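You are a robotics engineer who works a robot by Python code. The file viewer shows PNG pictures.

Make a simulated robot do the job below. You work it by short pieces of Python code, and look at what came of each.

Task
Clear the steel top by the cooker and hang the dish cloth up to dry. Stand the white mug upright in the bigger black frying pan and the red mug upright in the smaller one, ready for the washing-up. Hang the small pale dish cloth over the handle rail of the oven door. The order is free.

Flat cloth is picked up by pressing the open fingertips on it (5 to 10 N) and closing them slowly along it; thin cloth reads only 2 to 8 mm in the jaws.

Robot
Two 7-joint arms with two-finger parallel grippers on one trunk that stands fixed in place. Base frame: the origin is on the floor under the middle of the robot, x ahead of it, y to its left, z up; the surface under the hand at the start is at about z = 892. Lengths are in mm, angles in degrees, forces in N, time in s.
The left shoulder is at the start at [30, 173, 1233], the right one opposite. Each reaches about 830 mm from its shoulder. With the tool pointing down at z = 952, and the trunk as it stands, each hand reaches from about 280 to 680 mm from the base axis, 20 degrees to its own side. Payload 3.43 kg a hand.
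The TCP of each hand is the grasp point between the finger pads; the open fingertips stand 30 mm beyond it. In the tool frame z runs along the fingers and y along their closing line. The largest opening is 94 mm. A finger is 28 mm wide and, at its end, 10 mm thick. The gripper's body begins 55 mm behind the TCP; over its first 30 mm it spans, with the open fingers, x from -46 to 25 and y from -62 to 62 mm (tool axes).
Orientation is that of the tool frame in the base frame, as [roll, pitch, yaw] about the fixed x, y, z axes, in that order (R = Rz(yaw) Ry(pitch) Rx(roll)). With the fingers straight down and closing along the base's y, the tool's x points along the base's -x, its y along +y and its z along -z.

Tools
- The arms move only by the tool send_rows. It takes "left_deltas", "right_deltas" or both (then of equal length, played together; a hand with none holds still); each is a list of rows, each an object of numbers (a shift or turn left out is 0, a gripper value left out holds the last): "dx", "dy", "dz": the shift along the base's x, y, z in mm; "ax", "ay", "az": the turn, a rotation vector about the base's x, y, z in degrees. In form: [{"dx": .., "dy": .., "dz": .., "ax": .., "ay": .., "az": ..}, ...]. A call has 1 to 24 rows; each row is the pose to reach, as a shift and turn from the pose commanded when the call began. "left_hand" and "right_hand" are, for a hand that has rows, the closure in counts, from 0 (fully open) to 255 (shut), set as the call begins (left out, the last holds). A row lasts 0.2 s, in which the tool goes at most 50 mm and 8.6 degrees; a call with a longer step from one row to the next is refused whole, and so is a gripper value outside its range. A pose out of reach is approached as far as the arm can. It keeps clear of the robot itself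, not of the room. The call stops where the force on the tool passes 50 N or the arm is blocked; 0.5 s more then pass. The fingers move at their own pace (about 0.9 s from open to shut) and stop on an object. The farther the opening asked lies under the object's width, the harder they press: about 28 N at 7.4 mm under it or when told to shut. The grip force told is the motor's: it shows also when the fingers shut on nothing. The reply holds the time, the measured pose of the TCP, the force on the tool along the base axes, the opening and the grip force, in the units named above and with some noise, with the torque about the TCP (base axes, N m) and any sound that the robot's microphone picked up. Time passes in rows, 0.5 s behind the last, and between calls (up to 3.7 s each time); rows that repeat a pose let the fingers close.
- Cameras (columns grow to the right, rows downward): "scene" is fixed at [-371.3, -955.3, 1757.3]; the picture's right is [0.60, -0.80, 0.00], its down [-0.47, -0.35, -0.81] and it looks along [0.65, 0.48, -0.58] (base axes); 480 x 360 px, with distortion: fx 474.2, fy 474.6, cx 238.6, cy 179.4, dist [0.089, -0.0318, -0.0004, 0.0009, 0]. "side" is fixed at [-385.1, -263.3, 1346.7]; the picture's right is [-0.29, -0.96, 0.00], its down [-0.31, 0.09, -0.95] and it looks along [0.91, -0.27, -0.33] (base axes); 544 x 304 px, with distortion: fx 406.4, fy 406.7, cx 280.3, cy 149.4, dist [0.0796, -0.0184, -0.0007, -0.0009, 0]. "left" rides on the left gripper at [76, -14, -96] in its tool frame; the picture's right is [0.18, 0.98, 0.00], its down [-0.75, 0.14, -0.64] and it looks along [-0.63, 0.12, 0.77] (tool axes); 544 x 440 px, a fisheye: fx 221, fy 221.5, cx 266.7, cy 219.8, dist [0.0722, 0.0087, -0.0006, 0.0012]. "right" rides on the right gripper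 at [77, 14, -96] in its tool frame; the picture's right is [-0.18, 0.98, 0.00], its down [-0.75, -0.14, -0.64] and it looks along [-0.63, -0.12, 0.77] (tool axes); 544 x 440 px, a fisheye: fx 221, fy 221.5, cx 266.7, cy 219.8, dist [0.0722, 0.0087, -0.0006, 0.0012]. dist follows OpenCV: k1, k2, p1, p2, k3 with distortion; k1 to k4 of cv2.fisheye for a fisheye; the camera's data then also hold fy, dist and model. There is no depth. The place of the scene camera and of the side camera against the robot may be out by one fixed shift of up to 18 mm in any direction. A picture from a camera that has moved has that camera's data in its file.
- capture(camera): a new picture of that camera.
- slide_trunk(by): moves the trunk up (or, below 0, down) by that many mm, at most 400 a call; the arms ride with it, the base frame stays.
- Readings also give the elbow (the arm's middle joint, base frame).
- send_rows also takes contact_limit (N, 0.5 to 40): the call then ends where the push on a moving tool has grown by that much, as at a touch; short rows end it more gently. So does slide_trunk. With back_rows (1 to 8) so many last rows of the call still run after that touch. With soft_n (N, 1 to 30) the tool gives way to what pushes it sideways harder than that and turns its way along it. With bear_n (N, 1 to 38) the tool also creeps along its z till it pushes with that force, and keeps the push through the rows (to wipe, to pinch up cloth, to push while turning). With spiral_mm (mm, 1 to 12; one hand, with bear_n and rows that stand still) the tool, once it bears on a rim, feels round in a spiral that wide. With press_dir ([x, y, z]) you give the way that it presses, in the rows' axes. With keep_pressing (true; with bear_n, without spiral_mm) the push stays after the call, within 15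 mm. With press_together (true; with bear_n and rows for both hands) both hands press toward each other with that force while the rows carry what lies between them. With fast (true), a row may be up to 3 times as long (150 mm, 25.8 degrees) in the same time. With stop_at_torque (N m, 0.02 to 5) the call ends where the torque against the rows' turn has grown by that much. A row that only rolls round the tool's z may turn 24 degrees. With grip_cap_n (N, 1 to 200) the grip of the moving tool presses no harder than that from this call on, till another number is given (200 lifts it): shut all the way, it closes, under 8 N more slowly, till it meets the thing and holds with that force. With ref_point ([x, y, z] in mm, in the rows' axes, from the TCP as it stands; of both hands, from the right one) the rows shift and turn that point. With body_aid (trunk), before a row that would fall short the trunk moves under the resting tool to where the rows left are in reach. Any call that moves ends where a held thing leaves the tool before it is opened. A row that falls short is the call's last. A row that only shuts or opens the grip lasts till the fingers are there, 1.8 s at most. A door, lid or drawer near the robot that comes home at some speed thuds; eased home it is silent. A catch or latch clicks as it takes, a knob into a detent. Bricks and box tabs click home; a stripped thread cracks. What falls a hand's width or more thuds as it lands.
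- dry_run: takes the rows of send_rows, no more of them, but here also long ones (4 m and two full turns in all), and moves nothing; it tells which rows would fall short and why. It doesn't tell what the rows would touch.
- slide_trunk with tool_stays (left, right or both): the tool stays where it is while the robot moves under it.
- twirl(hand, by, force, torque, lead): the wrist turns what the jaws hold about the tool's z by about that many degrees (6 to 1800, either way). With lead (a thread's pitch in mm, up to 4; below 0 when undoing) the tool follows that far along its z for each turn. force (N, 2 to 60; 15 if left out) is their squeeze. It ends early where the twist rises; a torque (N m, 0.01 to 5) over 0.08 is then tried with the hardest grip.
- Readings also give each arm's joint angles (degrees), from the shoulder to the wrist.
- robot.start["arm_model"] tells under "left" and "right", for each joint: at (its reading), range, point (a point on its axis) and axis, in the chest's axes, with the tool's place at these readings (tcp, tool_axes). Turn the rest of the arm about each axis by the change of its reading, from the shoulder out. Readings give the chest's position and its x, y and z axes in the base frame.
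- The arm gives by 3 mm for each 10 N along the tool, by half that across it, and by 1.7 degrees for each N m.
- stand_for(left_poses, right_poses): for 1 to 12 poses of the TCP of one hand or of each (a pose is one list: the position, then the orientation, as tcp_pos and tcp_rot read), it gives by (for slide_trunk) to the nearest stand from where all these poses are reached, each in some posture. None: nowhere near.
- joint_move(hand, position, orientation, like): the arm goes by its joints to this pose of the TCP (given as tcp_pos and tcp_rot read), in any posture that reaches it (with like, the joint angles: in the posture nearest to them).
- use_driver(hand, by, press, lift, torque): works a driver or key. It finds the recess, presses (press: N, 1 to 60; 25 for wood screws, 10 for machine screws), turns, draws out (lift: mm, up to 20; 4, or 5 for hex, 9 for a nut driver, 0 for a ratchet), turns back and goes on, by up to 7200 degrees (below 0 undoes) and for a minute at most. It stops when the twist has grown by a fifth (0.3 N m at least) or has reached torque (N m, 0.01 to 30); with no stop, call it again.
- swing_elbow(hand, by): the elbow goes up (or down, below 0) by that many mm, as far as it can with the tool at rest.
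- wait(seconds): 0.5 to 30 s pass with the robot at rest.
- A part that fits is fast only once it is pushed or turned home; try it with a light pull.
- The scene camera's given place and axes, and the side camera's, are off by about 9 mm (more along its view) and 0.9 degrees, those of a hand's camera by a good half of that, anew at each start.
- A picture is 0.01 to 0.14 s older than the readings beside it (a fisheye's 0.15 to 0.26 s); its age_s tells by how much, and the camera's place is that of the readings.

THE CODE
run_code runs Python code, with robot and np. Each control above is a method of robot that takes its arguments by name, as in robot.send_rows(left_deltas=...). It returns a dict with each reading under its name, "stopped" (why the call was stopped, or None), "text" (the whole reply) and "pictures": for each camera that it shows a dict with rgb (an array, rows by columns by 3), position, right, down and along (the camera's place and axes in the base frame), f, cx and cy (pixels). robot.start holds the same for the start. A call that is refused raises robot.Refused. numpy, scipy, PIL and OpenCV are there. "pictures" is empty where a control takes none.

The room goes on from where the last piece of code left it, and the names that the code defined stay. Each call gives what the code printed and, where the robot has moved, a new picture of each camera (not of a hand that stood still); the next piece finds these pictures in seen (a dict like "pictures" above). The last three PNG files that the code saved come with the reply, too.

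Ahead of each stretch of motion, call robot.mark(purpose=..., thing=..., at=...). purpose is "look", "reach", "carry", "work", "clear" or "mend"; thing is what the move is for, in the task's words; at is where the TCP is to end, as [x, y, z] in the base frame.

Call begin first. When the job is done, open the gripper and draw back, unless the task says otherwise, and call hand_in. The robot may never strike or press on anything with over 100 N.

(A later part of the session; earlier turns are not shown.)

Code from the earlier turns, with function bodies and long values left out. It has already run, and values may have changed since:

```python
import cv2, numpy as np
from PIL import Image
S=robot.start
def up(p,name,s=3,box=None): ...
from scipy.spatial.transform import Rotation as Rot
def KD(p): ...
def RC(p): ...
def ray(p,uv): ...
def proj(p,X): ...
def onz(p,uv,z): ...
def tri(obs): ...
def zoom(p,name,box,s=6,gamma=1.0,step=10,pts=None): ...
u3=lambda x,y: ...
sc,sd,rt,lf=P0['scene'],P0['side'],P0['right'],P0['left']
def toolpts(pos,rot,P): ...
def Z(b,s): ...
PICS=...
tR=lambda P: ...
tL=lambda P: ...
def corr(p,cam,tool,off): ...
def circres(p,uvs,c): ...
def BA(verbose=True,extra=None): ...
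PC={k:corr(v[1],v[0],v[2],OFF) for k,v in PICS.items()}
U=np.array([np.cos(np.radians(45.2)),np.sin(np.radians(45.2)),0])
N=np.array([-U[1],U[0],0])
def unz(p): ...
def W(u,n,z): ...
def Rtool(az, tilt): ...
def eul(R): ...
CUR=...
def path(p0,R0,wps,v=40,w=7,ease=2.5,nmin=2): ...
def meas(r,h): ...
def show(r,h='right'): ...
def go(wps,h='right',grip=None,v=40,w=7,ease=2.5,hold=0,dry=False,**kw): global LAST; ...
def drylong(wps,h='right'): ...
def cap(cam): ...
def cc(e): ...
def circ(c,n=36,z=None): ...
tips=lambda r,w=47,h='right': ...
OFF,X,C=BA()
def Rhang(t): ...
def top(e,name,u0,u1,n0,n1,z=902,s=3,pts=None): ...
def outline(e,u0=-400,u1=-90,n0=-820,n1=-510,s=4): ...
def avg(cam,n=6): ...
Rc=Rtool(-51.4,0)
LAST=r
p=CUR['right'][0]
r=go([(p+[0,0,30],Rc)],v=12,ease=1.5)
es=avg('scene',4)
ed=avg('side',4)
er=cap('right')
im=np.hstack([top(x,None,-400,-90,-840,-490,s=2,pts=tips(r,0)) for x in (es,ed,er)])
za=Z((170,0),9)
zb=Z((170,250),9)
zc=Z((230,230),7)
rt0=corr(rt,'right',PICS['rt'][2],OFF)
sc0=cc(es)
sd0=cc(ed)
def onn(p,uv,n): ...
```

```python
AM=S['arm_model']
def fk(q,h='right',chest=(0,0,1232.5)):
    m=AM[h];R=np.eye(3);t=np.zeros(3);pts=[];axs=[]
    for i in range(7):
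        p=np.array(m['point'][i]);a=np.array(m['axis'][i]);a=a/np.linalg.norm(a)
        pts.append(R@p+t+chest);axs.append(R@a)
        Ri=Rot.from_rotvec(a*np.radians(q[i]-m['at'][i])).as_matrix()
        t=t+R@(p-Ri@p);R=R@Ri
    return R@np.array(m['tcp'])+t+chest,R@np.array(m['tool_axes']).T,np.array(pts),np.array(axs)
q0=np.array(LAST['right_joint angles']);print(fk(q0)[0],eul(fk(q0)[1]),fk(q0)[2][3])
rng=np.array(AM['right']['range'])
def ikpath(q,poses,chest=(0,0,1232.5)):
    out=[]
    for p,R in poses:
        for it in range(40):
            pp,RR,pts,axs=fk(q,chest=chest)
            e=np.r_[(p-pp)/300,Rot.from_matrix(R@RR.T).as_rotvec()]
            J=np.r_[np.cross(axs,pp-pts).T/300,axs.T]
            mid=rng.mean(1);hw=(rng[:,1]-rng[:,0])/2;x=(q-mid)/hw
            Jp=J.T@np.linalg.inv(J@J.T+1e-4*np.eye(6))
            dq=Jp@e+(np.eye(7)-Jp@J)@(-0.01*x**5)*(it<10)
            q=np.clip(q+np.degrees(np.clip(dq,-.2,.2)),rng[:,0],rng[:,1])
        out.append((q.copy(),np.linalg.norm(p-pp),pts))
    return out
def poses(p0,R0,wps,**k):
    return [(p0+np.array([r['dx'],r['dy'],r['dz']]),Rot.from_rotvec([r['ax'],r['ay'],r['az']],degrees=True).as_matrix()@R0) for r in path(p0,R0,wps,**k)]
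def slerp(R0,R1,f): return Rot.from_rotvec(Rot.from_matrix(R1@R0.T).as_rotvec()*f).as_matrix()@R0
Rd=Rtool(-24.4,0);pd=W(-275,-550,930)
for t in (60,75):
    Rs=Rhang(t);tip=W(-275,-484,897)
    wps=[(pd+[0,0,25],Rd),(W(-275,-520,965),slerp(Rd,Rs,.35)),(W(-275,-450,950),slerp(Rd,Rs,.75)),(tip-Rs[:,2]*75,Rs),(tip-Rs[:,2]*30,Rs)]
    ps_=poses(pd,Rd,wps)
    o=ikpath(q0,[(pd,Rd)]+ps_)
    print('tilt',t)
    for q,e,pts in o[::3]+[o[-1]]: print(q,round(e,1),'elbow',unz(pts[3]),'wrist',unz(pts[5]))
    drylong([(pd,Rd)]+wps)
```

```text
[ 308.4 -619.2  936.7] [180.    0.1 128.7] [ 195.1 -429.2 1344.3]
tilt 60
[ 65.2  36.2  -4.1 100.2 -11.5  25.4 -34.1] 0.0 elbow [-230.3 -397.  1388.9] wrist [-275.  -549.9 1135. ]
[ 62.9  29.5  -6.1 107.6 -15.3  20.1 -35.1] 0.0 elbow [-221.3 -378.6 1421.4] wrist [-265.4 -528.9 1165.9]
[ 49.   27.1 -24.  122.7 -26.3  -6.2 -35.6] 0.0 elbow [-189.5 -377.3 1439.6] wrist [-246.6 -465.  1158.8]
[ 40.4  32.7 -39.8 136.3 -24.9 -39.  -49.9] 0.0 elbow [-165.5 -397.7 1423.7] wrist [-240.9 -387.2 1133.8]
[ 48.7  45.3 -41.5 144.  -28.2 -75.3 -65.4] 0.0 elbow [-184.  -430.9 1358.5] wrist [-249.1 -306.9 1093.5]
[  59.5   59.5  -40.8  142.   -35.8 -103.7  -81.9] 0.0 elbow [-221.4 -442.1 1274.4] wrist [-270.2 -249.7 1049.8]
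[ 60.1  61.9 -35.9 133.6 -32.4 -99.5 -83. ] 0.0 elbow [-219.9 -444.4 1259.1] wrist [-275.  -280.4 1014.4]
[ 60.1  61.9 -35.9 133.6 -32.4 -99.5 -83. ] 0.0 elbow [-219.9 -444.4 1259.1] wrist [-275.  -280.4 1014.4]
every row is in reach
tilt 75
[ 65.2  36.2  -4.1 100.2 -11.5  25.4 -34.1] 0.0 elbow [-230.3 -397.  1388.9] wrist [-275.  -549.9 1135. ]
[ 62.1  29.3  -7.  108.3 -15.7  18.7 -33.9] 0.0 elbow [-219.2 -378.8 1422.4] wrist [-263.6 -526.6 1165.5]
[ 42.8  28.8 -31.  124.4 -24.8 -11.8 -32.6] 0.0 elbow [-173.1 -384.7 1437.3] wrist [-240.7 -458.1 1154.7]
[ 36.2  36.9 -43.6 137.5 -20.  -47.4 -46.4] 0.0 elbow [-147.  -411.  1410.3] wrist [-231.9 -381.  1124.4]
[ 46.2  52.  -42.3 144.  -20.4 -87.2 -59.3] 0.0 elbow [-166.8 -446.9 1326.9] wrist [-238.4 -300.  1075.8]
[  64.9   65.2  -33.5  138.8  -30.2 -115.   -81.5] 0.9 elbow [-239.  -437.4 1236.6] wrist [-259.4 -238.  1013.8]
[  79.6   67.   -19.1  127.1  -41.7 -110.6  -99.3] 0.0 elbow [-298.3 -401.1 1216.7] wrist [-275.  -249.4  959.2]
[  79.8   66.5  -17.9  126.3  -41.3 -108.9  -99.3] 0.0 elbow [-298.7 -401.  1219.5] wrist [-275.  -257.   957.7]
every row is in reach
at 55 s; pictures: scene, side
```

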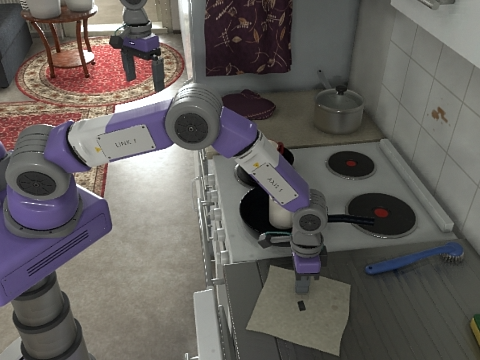

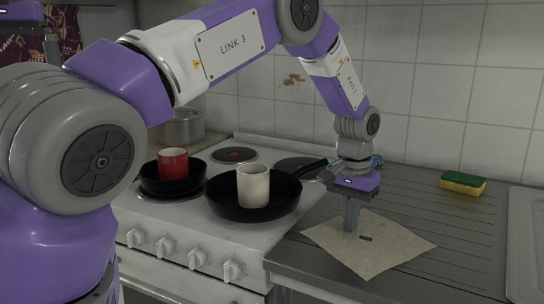

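```python
pc=W(-259,-645,932);p=CUR['right'][0]
robot.mark(purpose='mend',thing='dish cloth',at=list(map(float,pc)))
r=go([((p+pc)/2+[0,0,10],Rc),(pc+[0,0,7],Rc)],grip=0,v=10,w=4,ease=2,grip_cap_n=200)
r=go([(pc+[0,0,-6],Rc)],v=2.5,ease=0.5,contact_limit=3)
z0=CUR['right'][0][2]
Rd=Rtool(-24.4,0);pd=W(-275,-550,z0)
robot.mark(purpose='work',thing='dish cloth',at=list(map(float,pd)))
r=go([(pd,Rd)],v=10,w=3,ease=2,bear_n=5)
CUR['right']=(CUR['right'][0],Rd)
es=avg('scene',3);ed=avg('side',3);er=cap('right')
zoom(cc(es),'a.png',(180,250,350,360),7,0.8)
zoom(cc(ed),'b.png',(260,190,440,304),7,0.8)
im=np.hstack([top(x,None,-420,-110,-720,-400,s=2,pts=tips(r,47)) for x in (es,ed,er)]);Image.fromarray(im).save('c.png')
```

```text
t 57.1 stopped None pos [274.5, -638.7, 939.6] unz [-259.8 -644.8  939.6] rot [180.0, 0.3, 128.7] F [-0.8, 0.4, 0.3] T [0.05, 0.0, -0.02] w 93.8 gf 0.2 J [53.2, 46.2, -15.5, 76.2, 3.1, 40.6, -13.0] elb [175.0, -441.5, 1347.8]
clock: 58.7
left_tcp_pos: [426.5, -44.5, 1244.7]
left_tcp_rot: [-180.0, 0.0, -180.0]
left_ft_force: [-0.2, -0.7, -0.2]
left_ft_torque: [-0.03, 0.01, 0.0]
left_grip_width: 93.7
left_finger_force: 0.1
left_joint angles: [-34.4, 34.1, 1.0, 86.1, -17.7, 72.5, 42.6]
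left_elbow: [204.2, 145.9, 1506.2]
right_tcp_pos: [275.1, -639.3, 931.2]
right_tcp_rot: [180.0, 0.3, 128.6]
right_ft_force: [-0.1, 0.8, 0.7]
right_ft_torque: [-0.01, 0.0, -0.03]
right_grip_width: 93.8
right_finger_force: 0.2
right_joint angles: [53.4, 47.3, -15.4, 75.4, 3.2, 40.2, -13.0]
right_elbow: [177.3, -441.3, 1339.7]
right joints allow a turn about the tool's z of: [220.0, -190.0]
trunk travel left (down, up): [-350.0, 60.0]
chest position: [-0.2, 0.8, 1234.5]
chest axes: [[1.0, 0.0, 0.0001], [0.0, 1.0, -0.0001], [-0.0001, 0.0001, 1.0]]
stopped in row 6 (right hand): the force on the tool changed by as much as was asked; the commanded pose now lies on the row's line, as far along as the tool got
t 58.7 stopped stopped in row 6 (right hand): the force on the tool changed by as much as was asked; the commanded pose now lies on the row's line, as far along as the tool got pos [275.1, -639.3, 931.2] unz [-259.8 -645.7  931.2] rot [180.0, 0.3, 128.6] F [-0.1, 0.8, 0.7] T [-0.01, 0.0, -0.03] w 93.8 gf 0.2 J [53.4, 47.3, -15.4, 75.4, 3.2, 40.2, -13.0] elb [177.3, -441.3, 1339.7]
clock: 61.5
left_tcp_pos: [426.4, -44.2, 1244.8]
left_tcp_rot: [-180.0, 0.0, -180.0]
left_ft_force: [0.8, -0.1, -0.9]
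left_ft_torque: [-0.01, -0.04, -0.03]
left_grip_width: 93.7
left_finger_force: 0.1
left_joint angles: [-34.4, 34.1, 1.0, 86.1, -17.7, 72.5, 42.6]
left_elbow: [204.2, 145.9, 1506.2]
right_tcp_pos: [197.2, -581.9, 931.4]
right_tcp_rot: [180.0, 0.2, 155.6]
right_ft_force: [2.0, -0.7, 4.4]
right_ft_torque: [0.01, -0.04, -0.02]
right_grip_width: 93.8
right_finger_force: 0.1
right_joint angles: [61.8, 36.2, -8.6, 100.3, -5.2, 25.1, -39.2]
right_elbow: [130.4, -439.8, 1393.8]
right joints allow a turn about the tool's z of: [270.0, -180.0]
trunk travel left (down, up): [-350.0, 60.0]
chest position: [-1.2, 0.3, 1233.9]
chest axes: [[1.0, 0.0, 0.0002], [0.0, 1.0, -0.0004], [-0.0002, 0.0004, 1.0]]
t 61.5 stopped None pos [197.2, -581.9, 931.4] unz [-273.9 -550.   931.4] rot [180.0, 0.2, 155.6] F [2.0, -0.7, 4.4] T [0.01, -0.04, -0.02] w 93.8 gf 0.1 J [61.8, 36.2, -8.6, 100.3, -5.2, 25.1, -39.2] elb [130.4, -439.8, 1393.8]
at 61 s; pictures: scene, right, side, a.png, b.png, c.png
```

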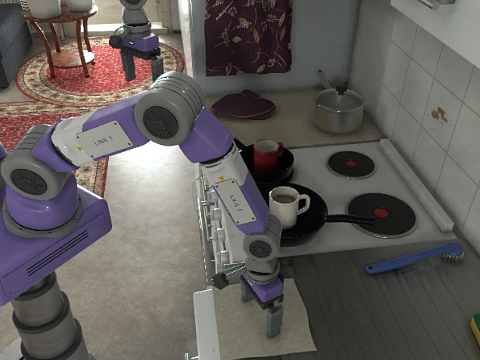

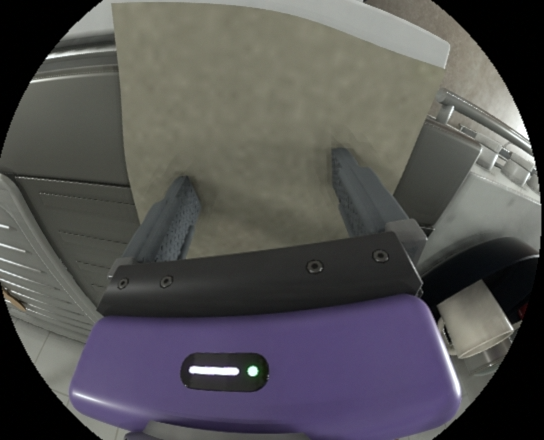

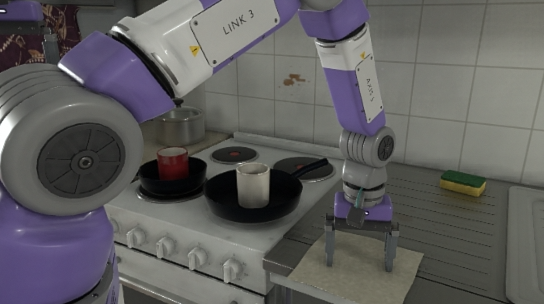

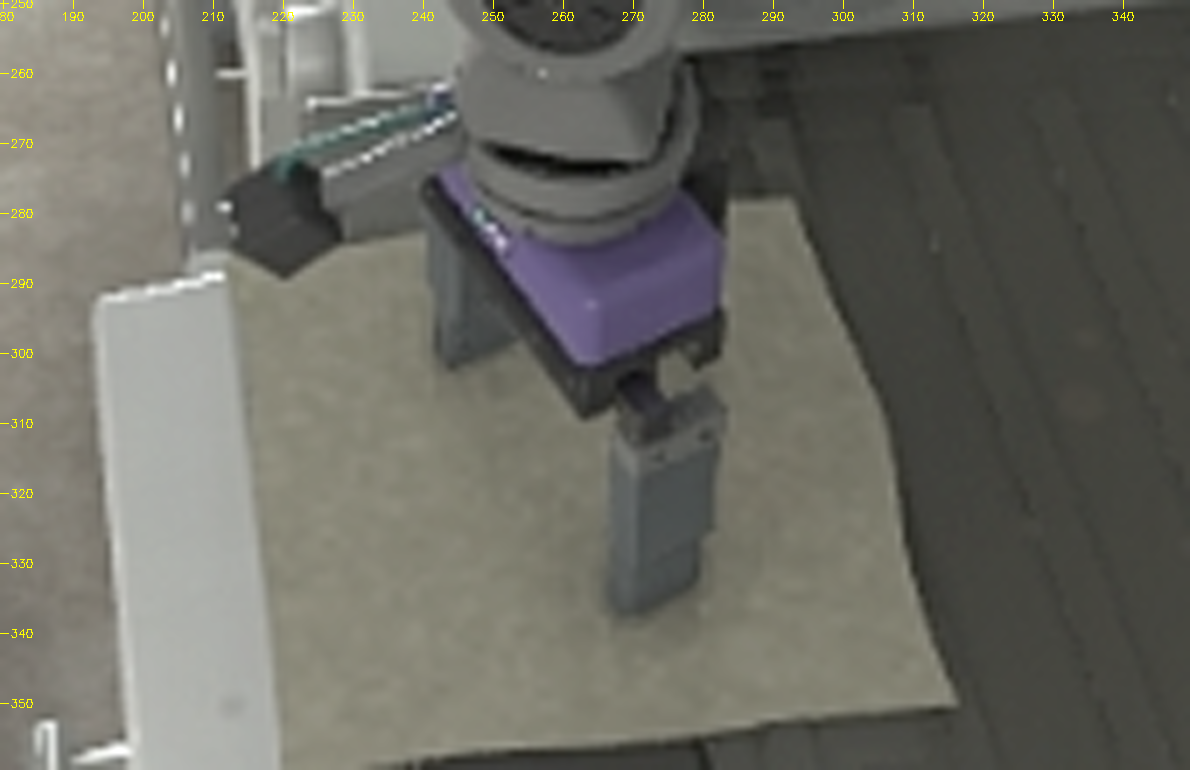

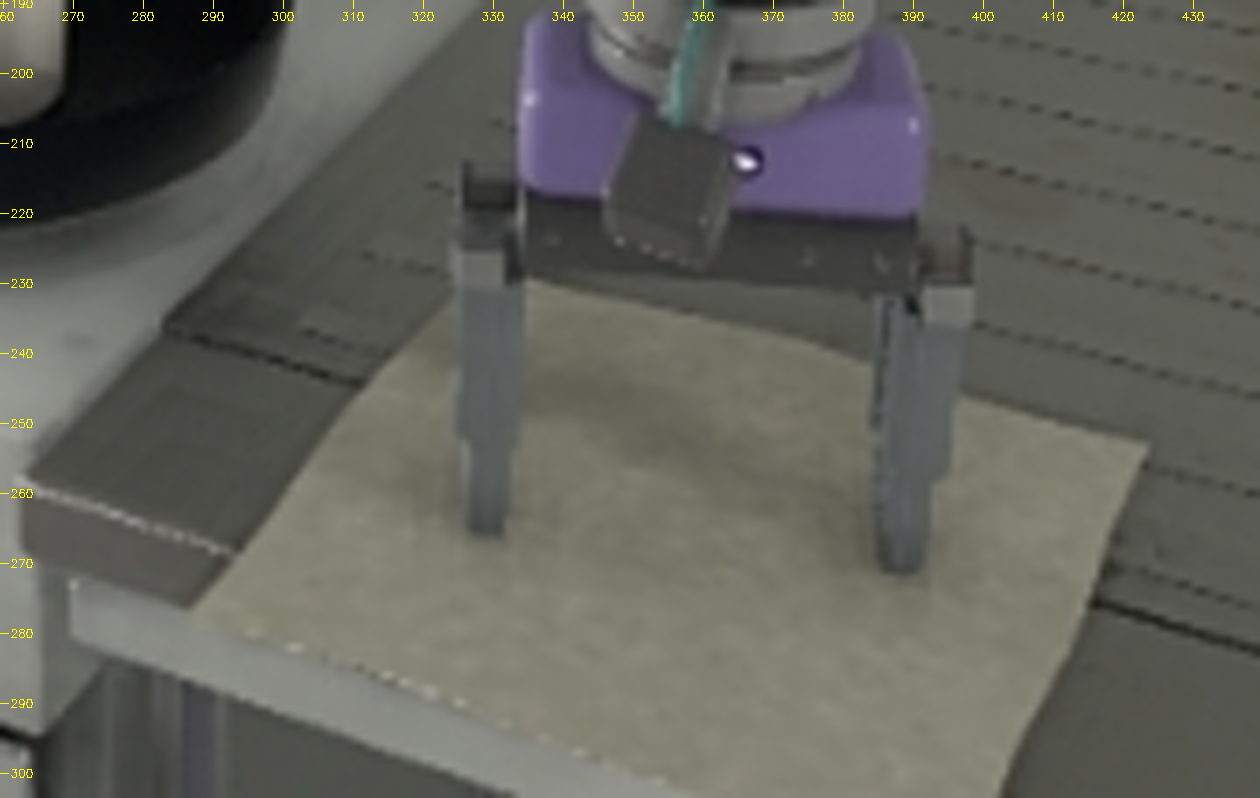

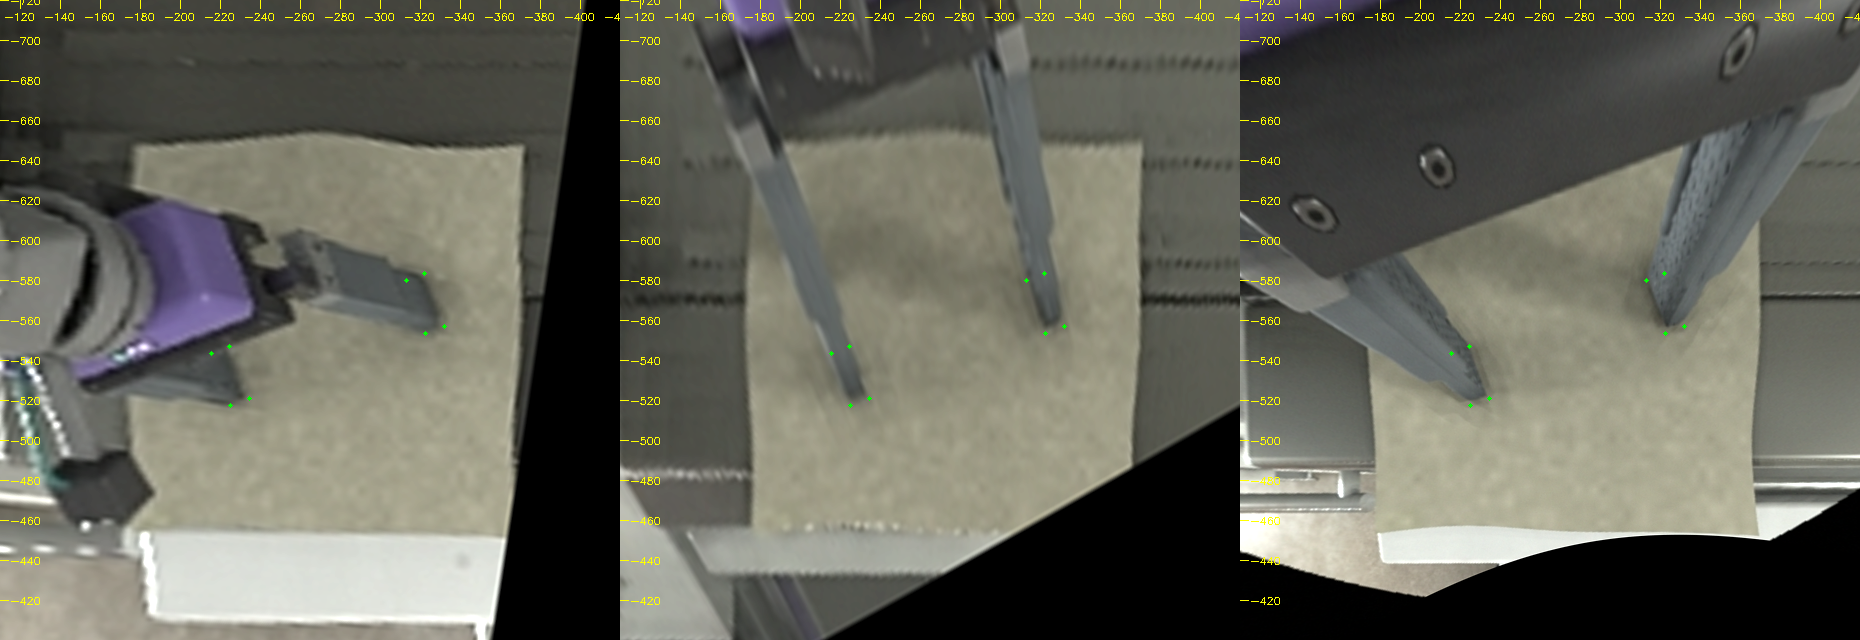

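```python
def handpts(w):
    P=[]
    for sy in(-1,1):
        for x in(-14,0,14):
            for z in np.arange(30,-56,-5):
                P+=[[x,sy*w,z],[x,sy*(w+(10 if z>5 else 17)),z]]
    P+=[[x,y,z] for x in(-46,0,25) for y in np.linspace(-62,62,7) for z in(-55,-85,-110)]
    P+=[[77+a,14+b,-96+c] for a in(-20,20) for b in(-20,20) for c in(-20,20)]
    P+=[[45*np.cos(a),45*np.sin(a),z] for a in np.linspace(0,6.28,12) for z in(-130,-170,-205,-240)]
    return np.array(P,float)
BOX={'counter':([-900,-1100,876],[-105,-487,901]),'flap':([-372,-650,898],[-173,-453,904]),'white door':([-700,-480,300],[-108,-410,823]),
'cooker':([-95,-1100,0],[400,-506,893]),'knobs':([-42,-508,815],[355,-482,858]),'rail':([-48,-468,741],[343,-448,761]),'pans':([-95,-790,892],[365,-550,1000])}
def clear(ps_,w,keys=None):
    H=handpts(w);o={}
    for k,(a,b) in BOX.items():
        if keys and k not in keys: continue
        d=[]
        for p,R in ps_:
            Q=p+H@R.T;Q=np.c_[Q@U,Q@N,Q[:,2]]
            d.append(np.linalg.norm(np.maximum(np.maximum(np.array(a)-Q,Q-np.array(b)),0),axis=1).min())
        o[k]=np.round(d)
    return o
Rs=Rhang(55);T=W(-272,-486,904);p0,R0=CUR['right']
tp=lambda n,z,R,u=-272:W(u,n,z)-R[:,2]*30
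R1=slerp(R0,Rs,.12);R2=slerp(R0,Rs,.6)
WS=[(tp(-545,928,R1),R1),(tp(-500,958,R2),R2),(tp(-462,945,slerp(R0,Rs,.95)),slerp(R0,Rs,.95)),(tp(-468,916,Rs),Rs),(tp(-486,904,Rs),Rs)]
ps_=poses(p0,R0,WS,v=30,w=6.5)
for k,v in clear(ps_,47,['counter','flap','white door']).items(): print(k,v)
for q,e,pts in ikpath(np.array(LAST['right_joint angles']),ps_)[::3]: print(q,round(e,1),'elbow',unz(pts[3]),'wrist',unz(pts[5]))
go(WS,v=30,w=6.5,dry=True)
for t in (20,35,45):
    print('carry tilt',t);R3=Rhang(t)
    drylong(WS+[(tp(-530,990,R3),R3),(tp(-540,1090,R3,-230),R3),(tp(-490,1110,R3,-50),R3),(tp(-420,1050,R3,155),R3),(tp(-450,950,R3,155),R3),(tp(-440,830,Rs,155),Rs),(tp(-390,760,Rs,155),Rs)])
```

```text
counter [ 3. 13. 21. 23. 25. 27. 30. 32. 34. 38. 42. 48. 53. 53. 47. 35. 30.]
flap [ 0. 10. 18. 20. 22. 23. 24. 23. 21. 20. 19. 20. 21. 19. 23. 25. 23.]
white door [ 89.  96. 102. 103. 104. 104. 105. 104. 102. 100.  96.  91.  85.  75.  48.  36.  34.]
[ 61.1  35.2  -9.1 101.7  -5.9  24.  -39.3] 0.0 elbow [-218.7 -398.4 1395.5] wrist [-271.6 -546.4 1140.3]
[ 54.6  27.1 -15.4 116.4 -14.8   7.1 -41.8] 0.0 elbow [-201.2 -375.5 1436.2] wrist [-248.  -496.4 1166. ]
[ 43.5  24.4 -30.9 131.6 -21.2 -18.2 -49.8] 0.0 elbow [-179.6 -367.5 1453.8] wrist [-236.4 -425.5 1165.3]
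[ 45.   28.2 -37.2 142.6 -26.4 -47.  -63.7] 0.0 elbow [-183.8 -380.1 1438.7] wrist [-239.8 -354.9 1145.4]
[ 55.4  41.  -38.9 146.5 -36.1 -79.1 -78.3] 0.0 elbow [-212.6 -413.4 1374.2] wrist [-257.9 -288.2 1105.7]
[ 61.2  54.5 -33.9 137.  -35.6 -90.3 -85.6] 0.0 elbow [-228.6 -434.7 1298.5] wrist [-272.1 -287.9 1040.9]
17 every row is in reach
carry tilt 20
right hand would fall short: row 10, 11, 12 (row 10: the arm would meet the other arm; short by 69.0 mm and 0.0 degrees; another posture of the arm reaches the last pose; with body_aid the robot looks for a place from which the rows are in reach)
carry tilt 35
right hand would fall short: row 8, 9, 10, 11, 12 (row 8: joint 4 at its end (1 is at the shoulder); short by 91.0 mm and 0.0 degrees; another posture of the arm reaches the last pose; with body_aid the robot looks for a place from which the rows are in reach)
carry tilt 45
right hand would fall short: row 8, 9, 10, 11, 12 (row 8: joint 4 at its end (1 is at the shoulder); short by 160.0 mm and 0.0 degrees; another posture of the arm reaches the last pose; with body_aid the robot looks for a place from which the rows are in reach)
at 61 s; pictures: scene, side
```

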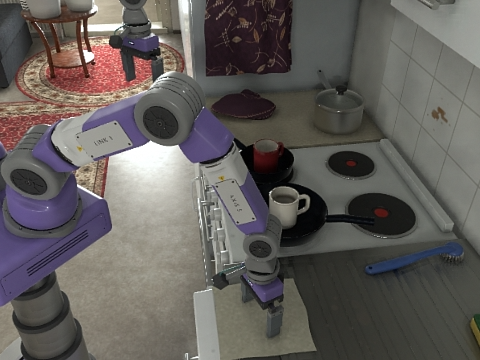

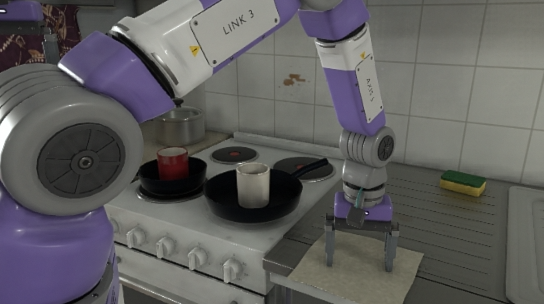

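```python
robot.mark(purpose='reach',thing='dish cloth',at=list(map(float,WS[-1][0])))
r=go(WS,v=30,w=6.5)
es=cap('scene');ed=cap('side');er=cap('right')
def line(a,b,n=20): return np.linspace(a,b,n)
ref=np.r_[line(W(-370,-488,899),W(-110,-488,899)),tips(r,47),tips(r,0)[::2]]
zoom(cc(es),'a.png',(150,230,330,360),7,0.8,pts=ref)
zoom(cc(er),'b.png',(40,0,500,280),3,0.8,step=20,pts=ref)
```

```text
t 65.3 stopped None pos [134.8, -517.6, 919.2] unz [-272.3 -460.4  919.2] rot [-125.3, -0.4, -135.0] F [0.1, -0.5, 0.9] T [0.01, -0.01, -0.01] w 93.8 gf 0.0 J [60.2, 55.1, -34.1, 136.0, -34.3, -89.4, -84.9] elb [153.3, -467.8, 1297.0]
at 65 s; pictures: scene, right, side, a.png, b.png
```

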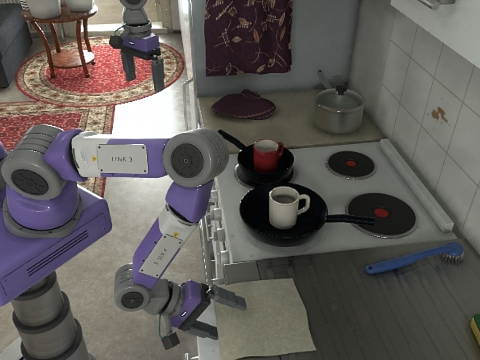

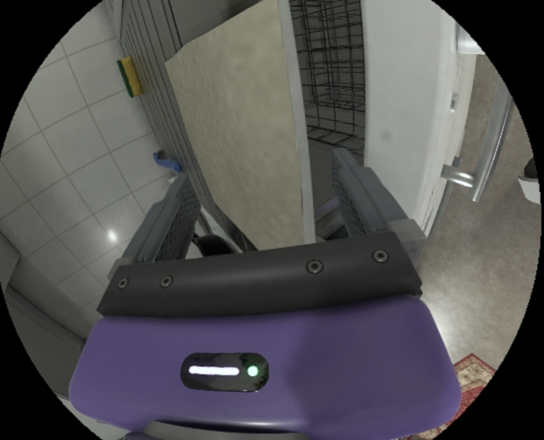

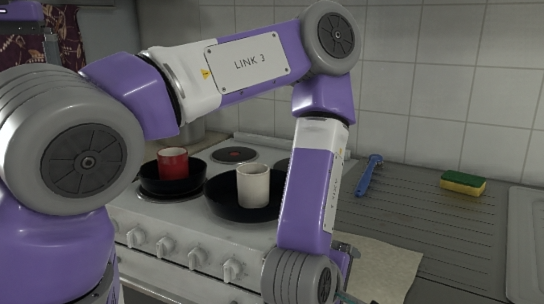

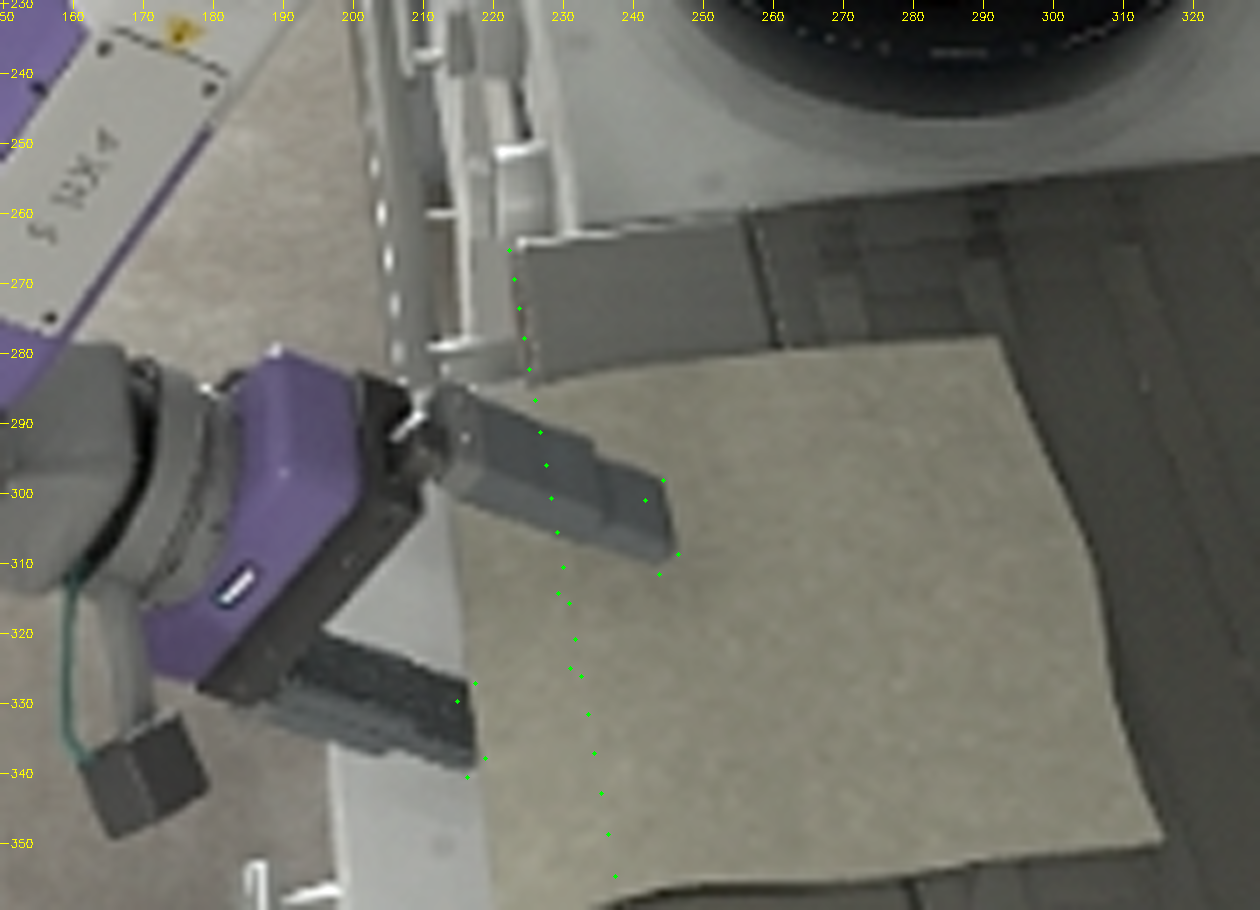

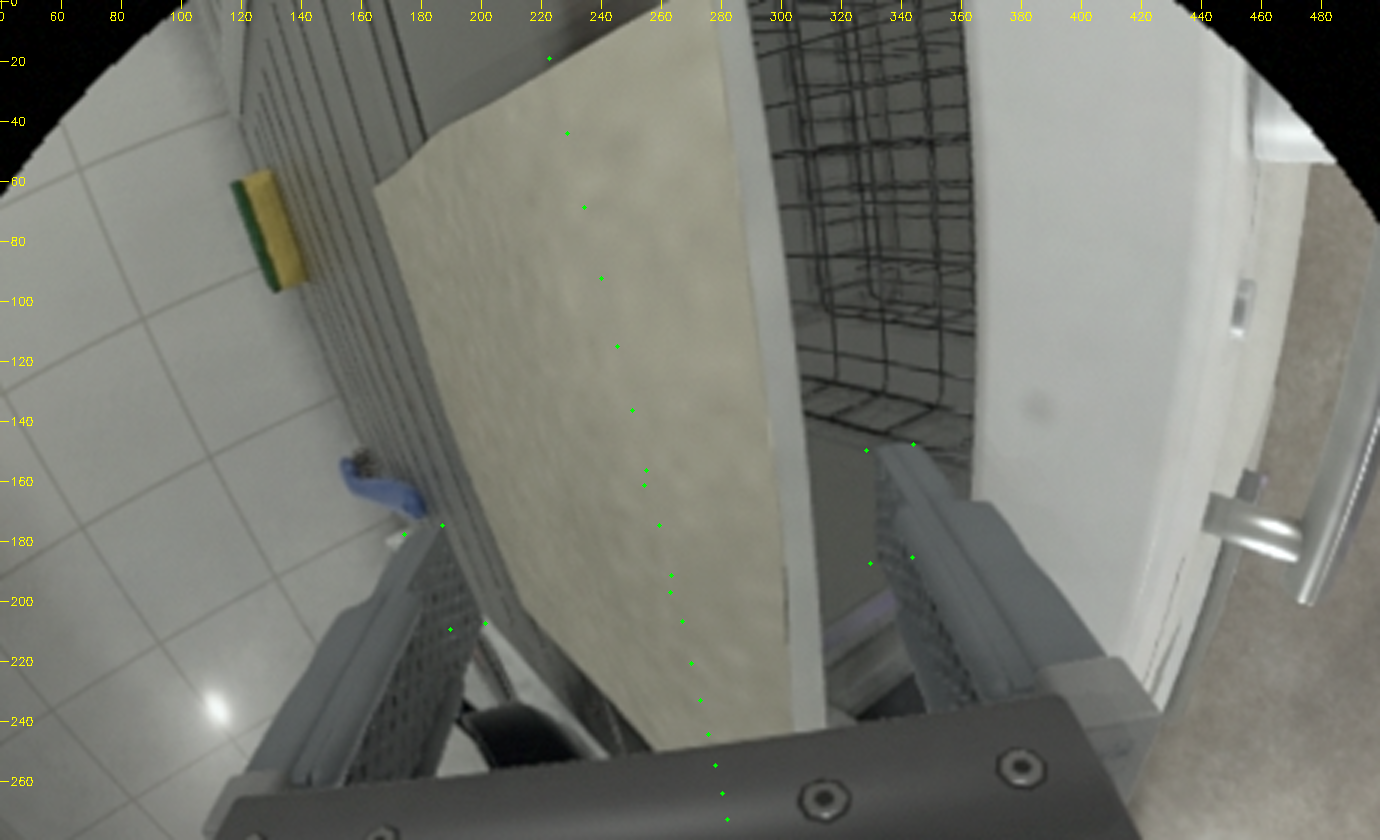

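```python
p,R_=CUR['right']
r=go([(p+[0,0,1],R_)],grip=255,ease=0,hold=5,grip_cap_n=14)
es=cap('scene');er=cap('right')
zoom(cc(es),'a.png',(150,230,330,360),7,0.8)
zoom(cc(er),'b.png',(140,60,380,260),6,0.8,step=20)
```

```text
t 70.8 stopped None pos [137.0, -520.1, 924.5] unz [-272.5 -463.7  924.5] rot [-123.6, 0.0, -135.1] F [1.7, -1.1, 11.7] T [-0.27, -0.56, -0.05] w 4.0 gf 14.6 J [60.6, 54.9, -34.0, 136.1, -34.7, -91.0, -84.7] elb [152.4, -469.0, 1297.4]
at 71 s; pictures: scene, right, side, a.png, b.png
```

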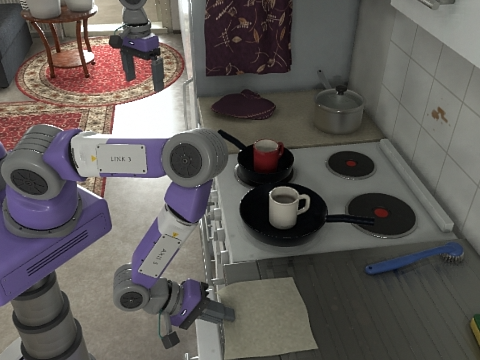

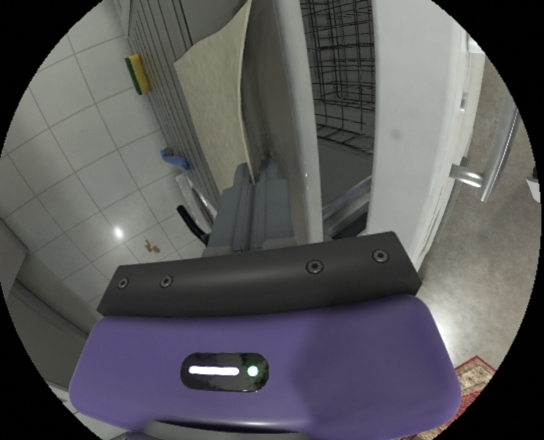

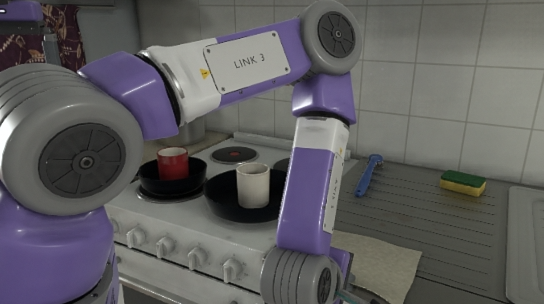

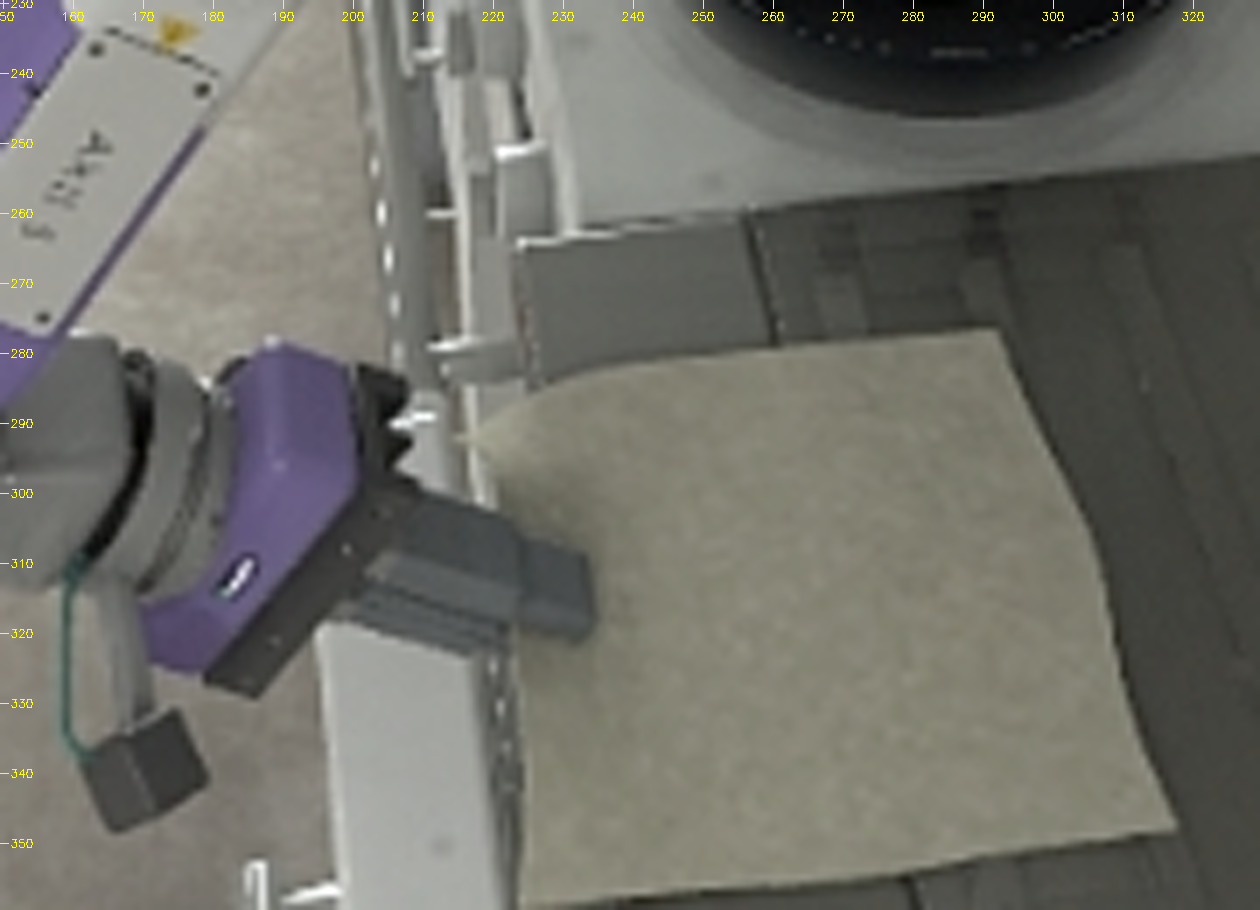

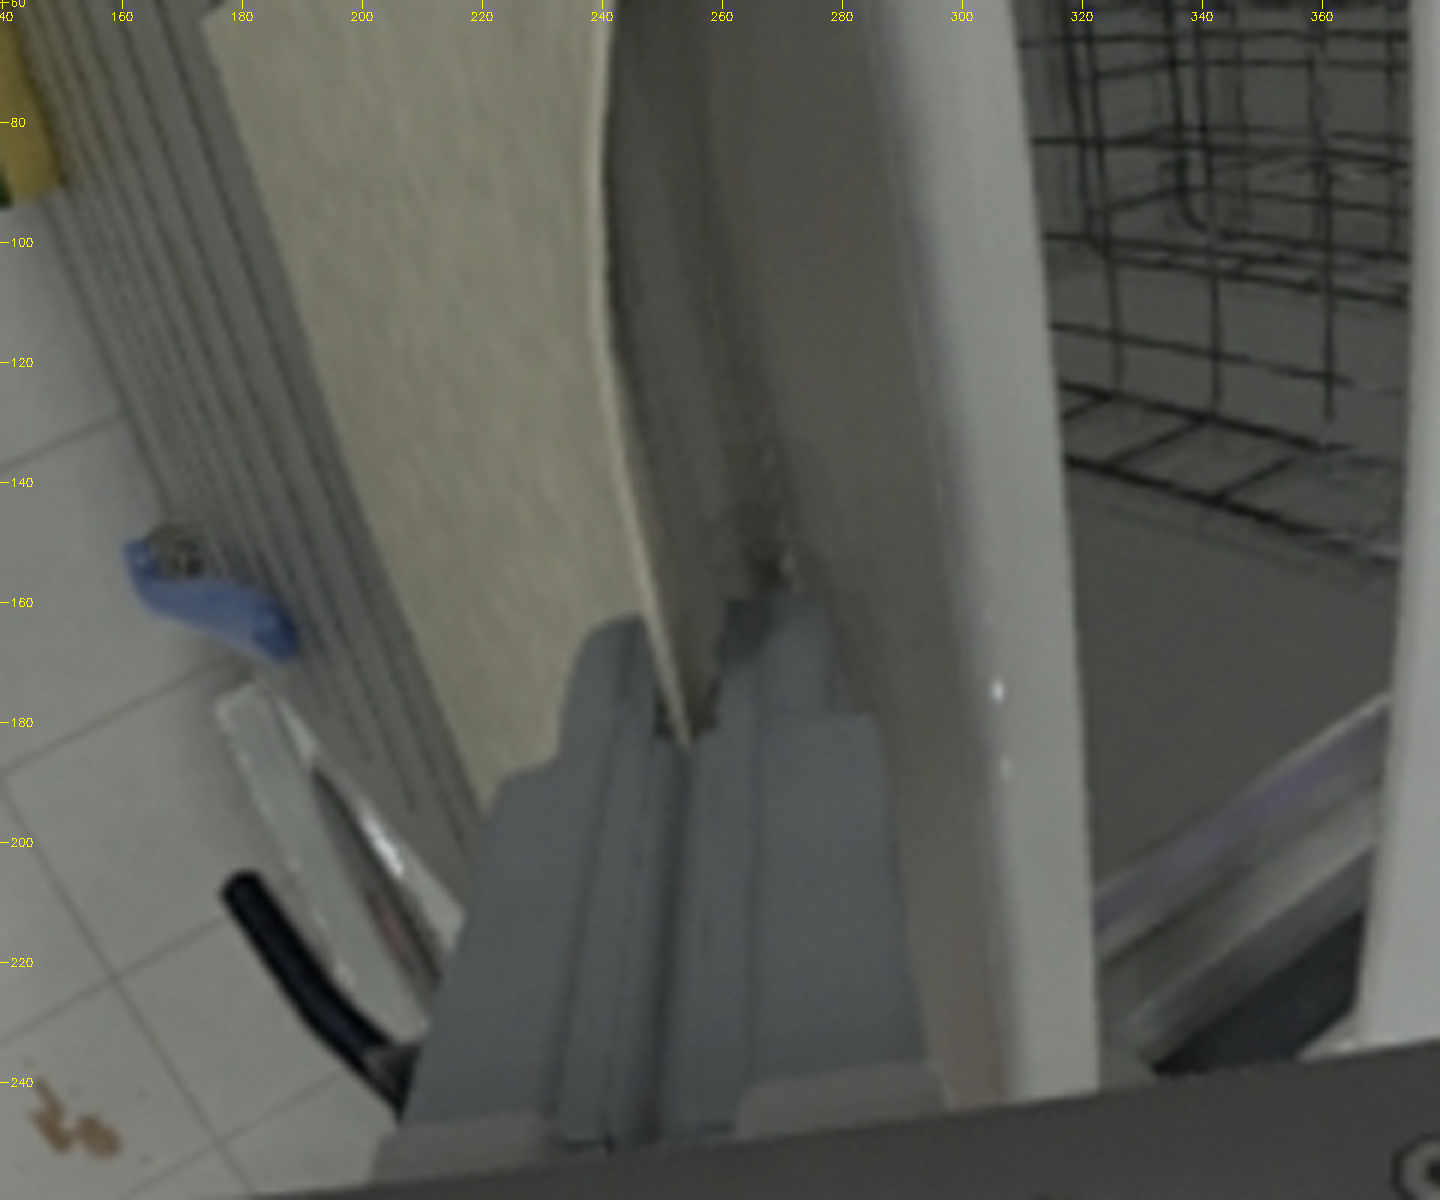

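```python
def tpt(u,n,z,t): R=Rhang(t);return (W(u,n,z)-R[:,2]*30,R)
WS=[tpt(-272,-492,935,52),tpt(-268,-520,1000,40),tpt(-250,-545,1090,25)]
p0,R0=CUR['right']
for q,e,pts in ikpath(np.array(LAST['right_joint angles']),poses(p0,R0,WS,v=22,w=5))[::2]: print(q,round(e,1))
d=go(WS,v=22,w=5,dry=True)
if 'every row is in reach' in d['text']:
    robot.mark(purpose='carry',thing='dish cloth',at=list(map(float,WS[-1][0])))
    r=go(WS,v=22,w=5)
    es=cap('scene');ed=cap('side');er=cap('right')
    zoom(cc(es),'a.png',(170,190,350,360),6,0.8)
    zoom(cc(ed),'b.png',(250,100,450,300),5,0.8)
    zoom(cc(er),'c.png',(40,0,500,280),3,0.8,step=20)
```

```text
[ 59.8  53.6 -34.6 136.8 -35.3 -88.7 -84.5] 0.0
[ 55.8  45.  -37.9 140.  -38.1 -80.4 -82.4] 0.0
[ 47.8  32.4 -42.7 140.7 -42.4 -62.4 -77.2] 0.0
[ 39.6  19.9 -45.3 138.5 -48.5 -41.  -70.3] 0.0
[ 35.3   8.8 -42.4 134.6 -61.7 -20.1 -56.2] 0.0
[  29.2    1.9  -41.7  129.  -131.4   -9.5   15.4] 0.0
[  21.1   -0.2  -47.   126.3 -164.   -12.8   50.3] 1.1
13 every row is in reach
t 74.1 stopped None pos [203.6, -551.9, 1115.4] unz [-248.1 -533.4 1115.4] rot [-154.9, -0.3, -135.2] F [0.5, -1.0, 0.7] T [-0.03, -0.04, 0.0] w 2.2 gf 13.3 J [22.6, 0.3, -45.3, 126.5, -165.0, -12.1, 50.4] elb [42.9, -315.0, 1522.1]
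at 74 s; pictures: scene, right, side, a.png, b.png, c.png
```

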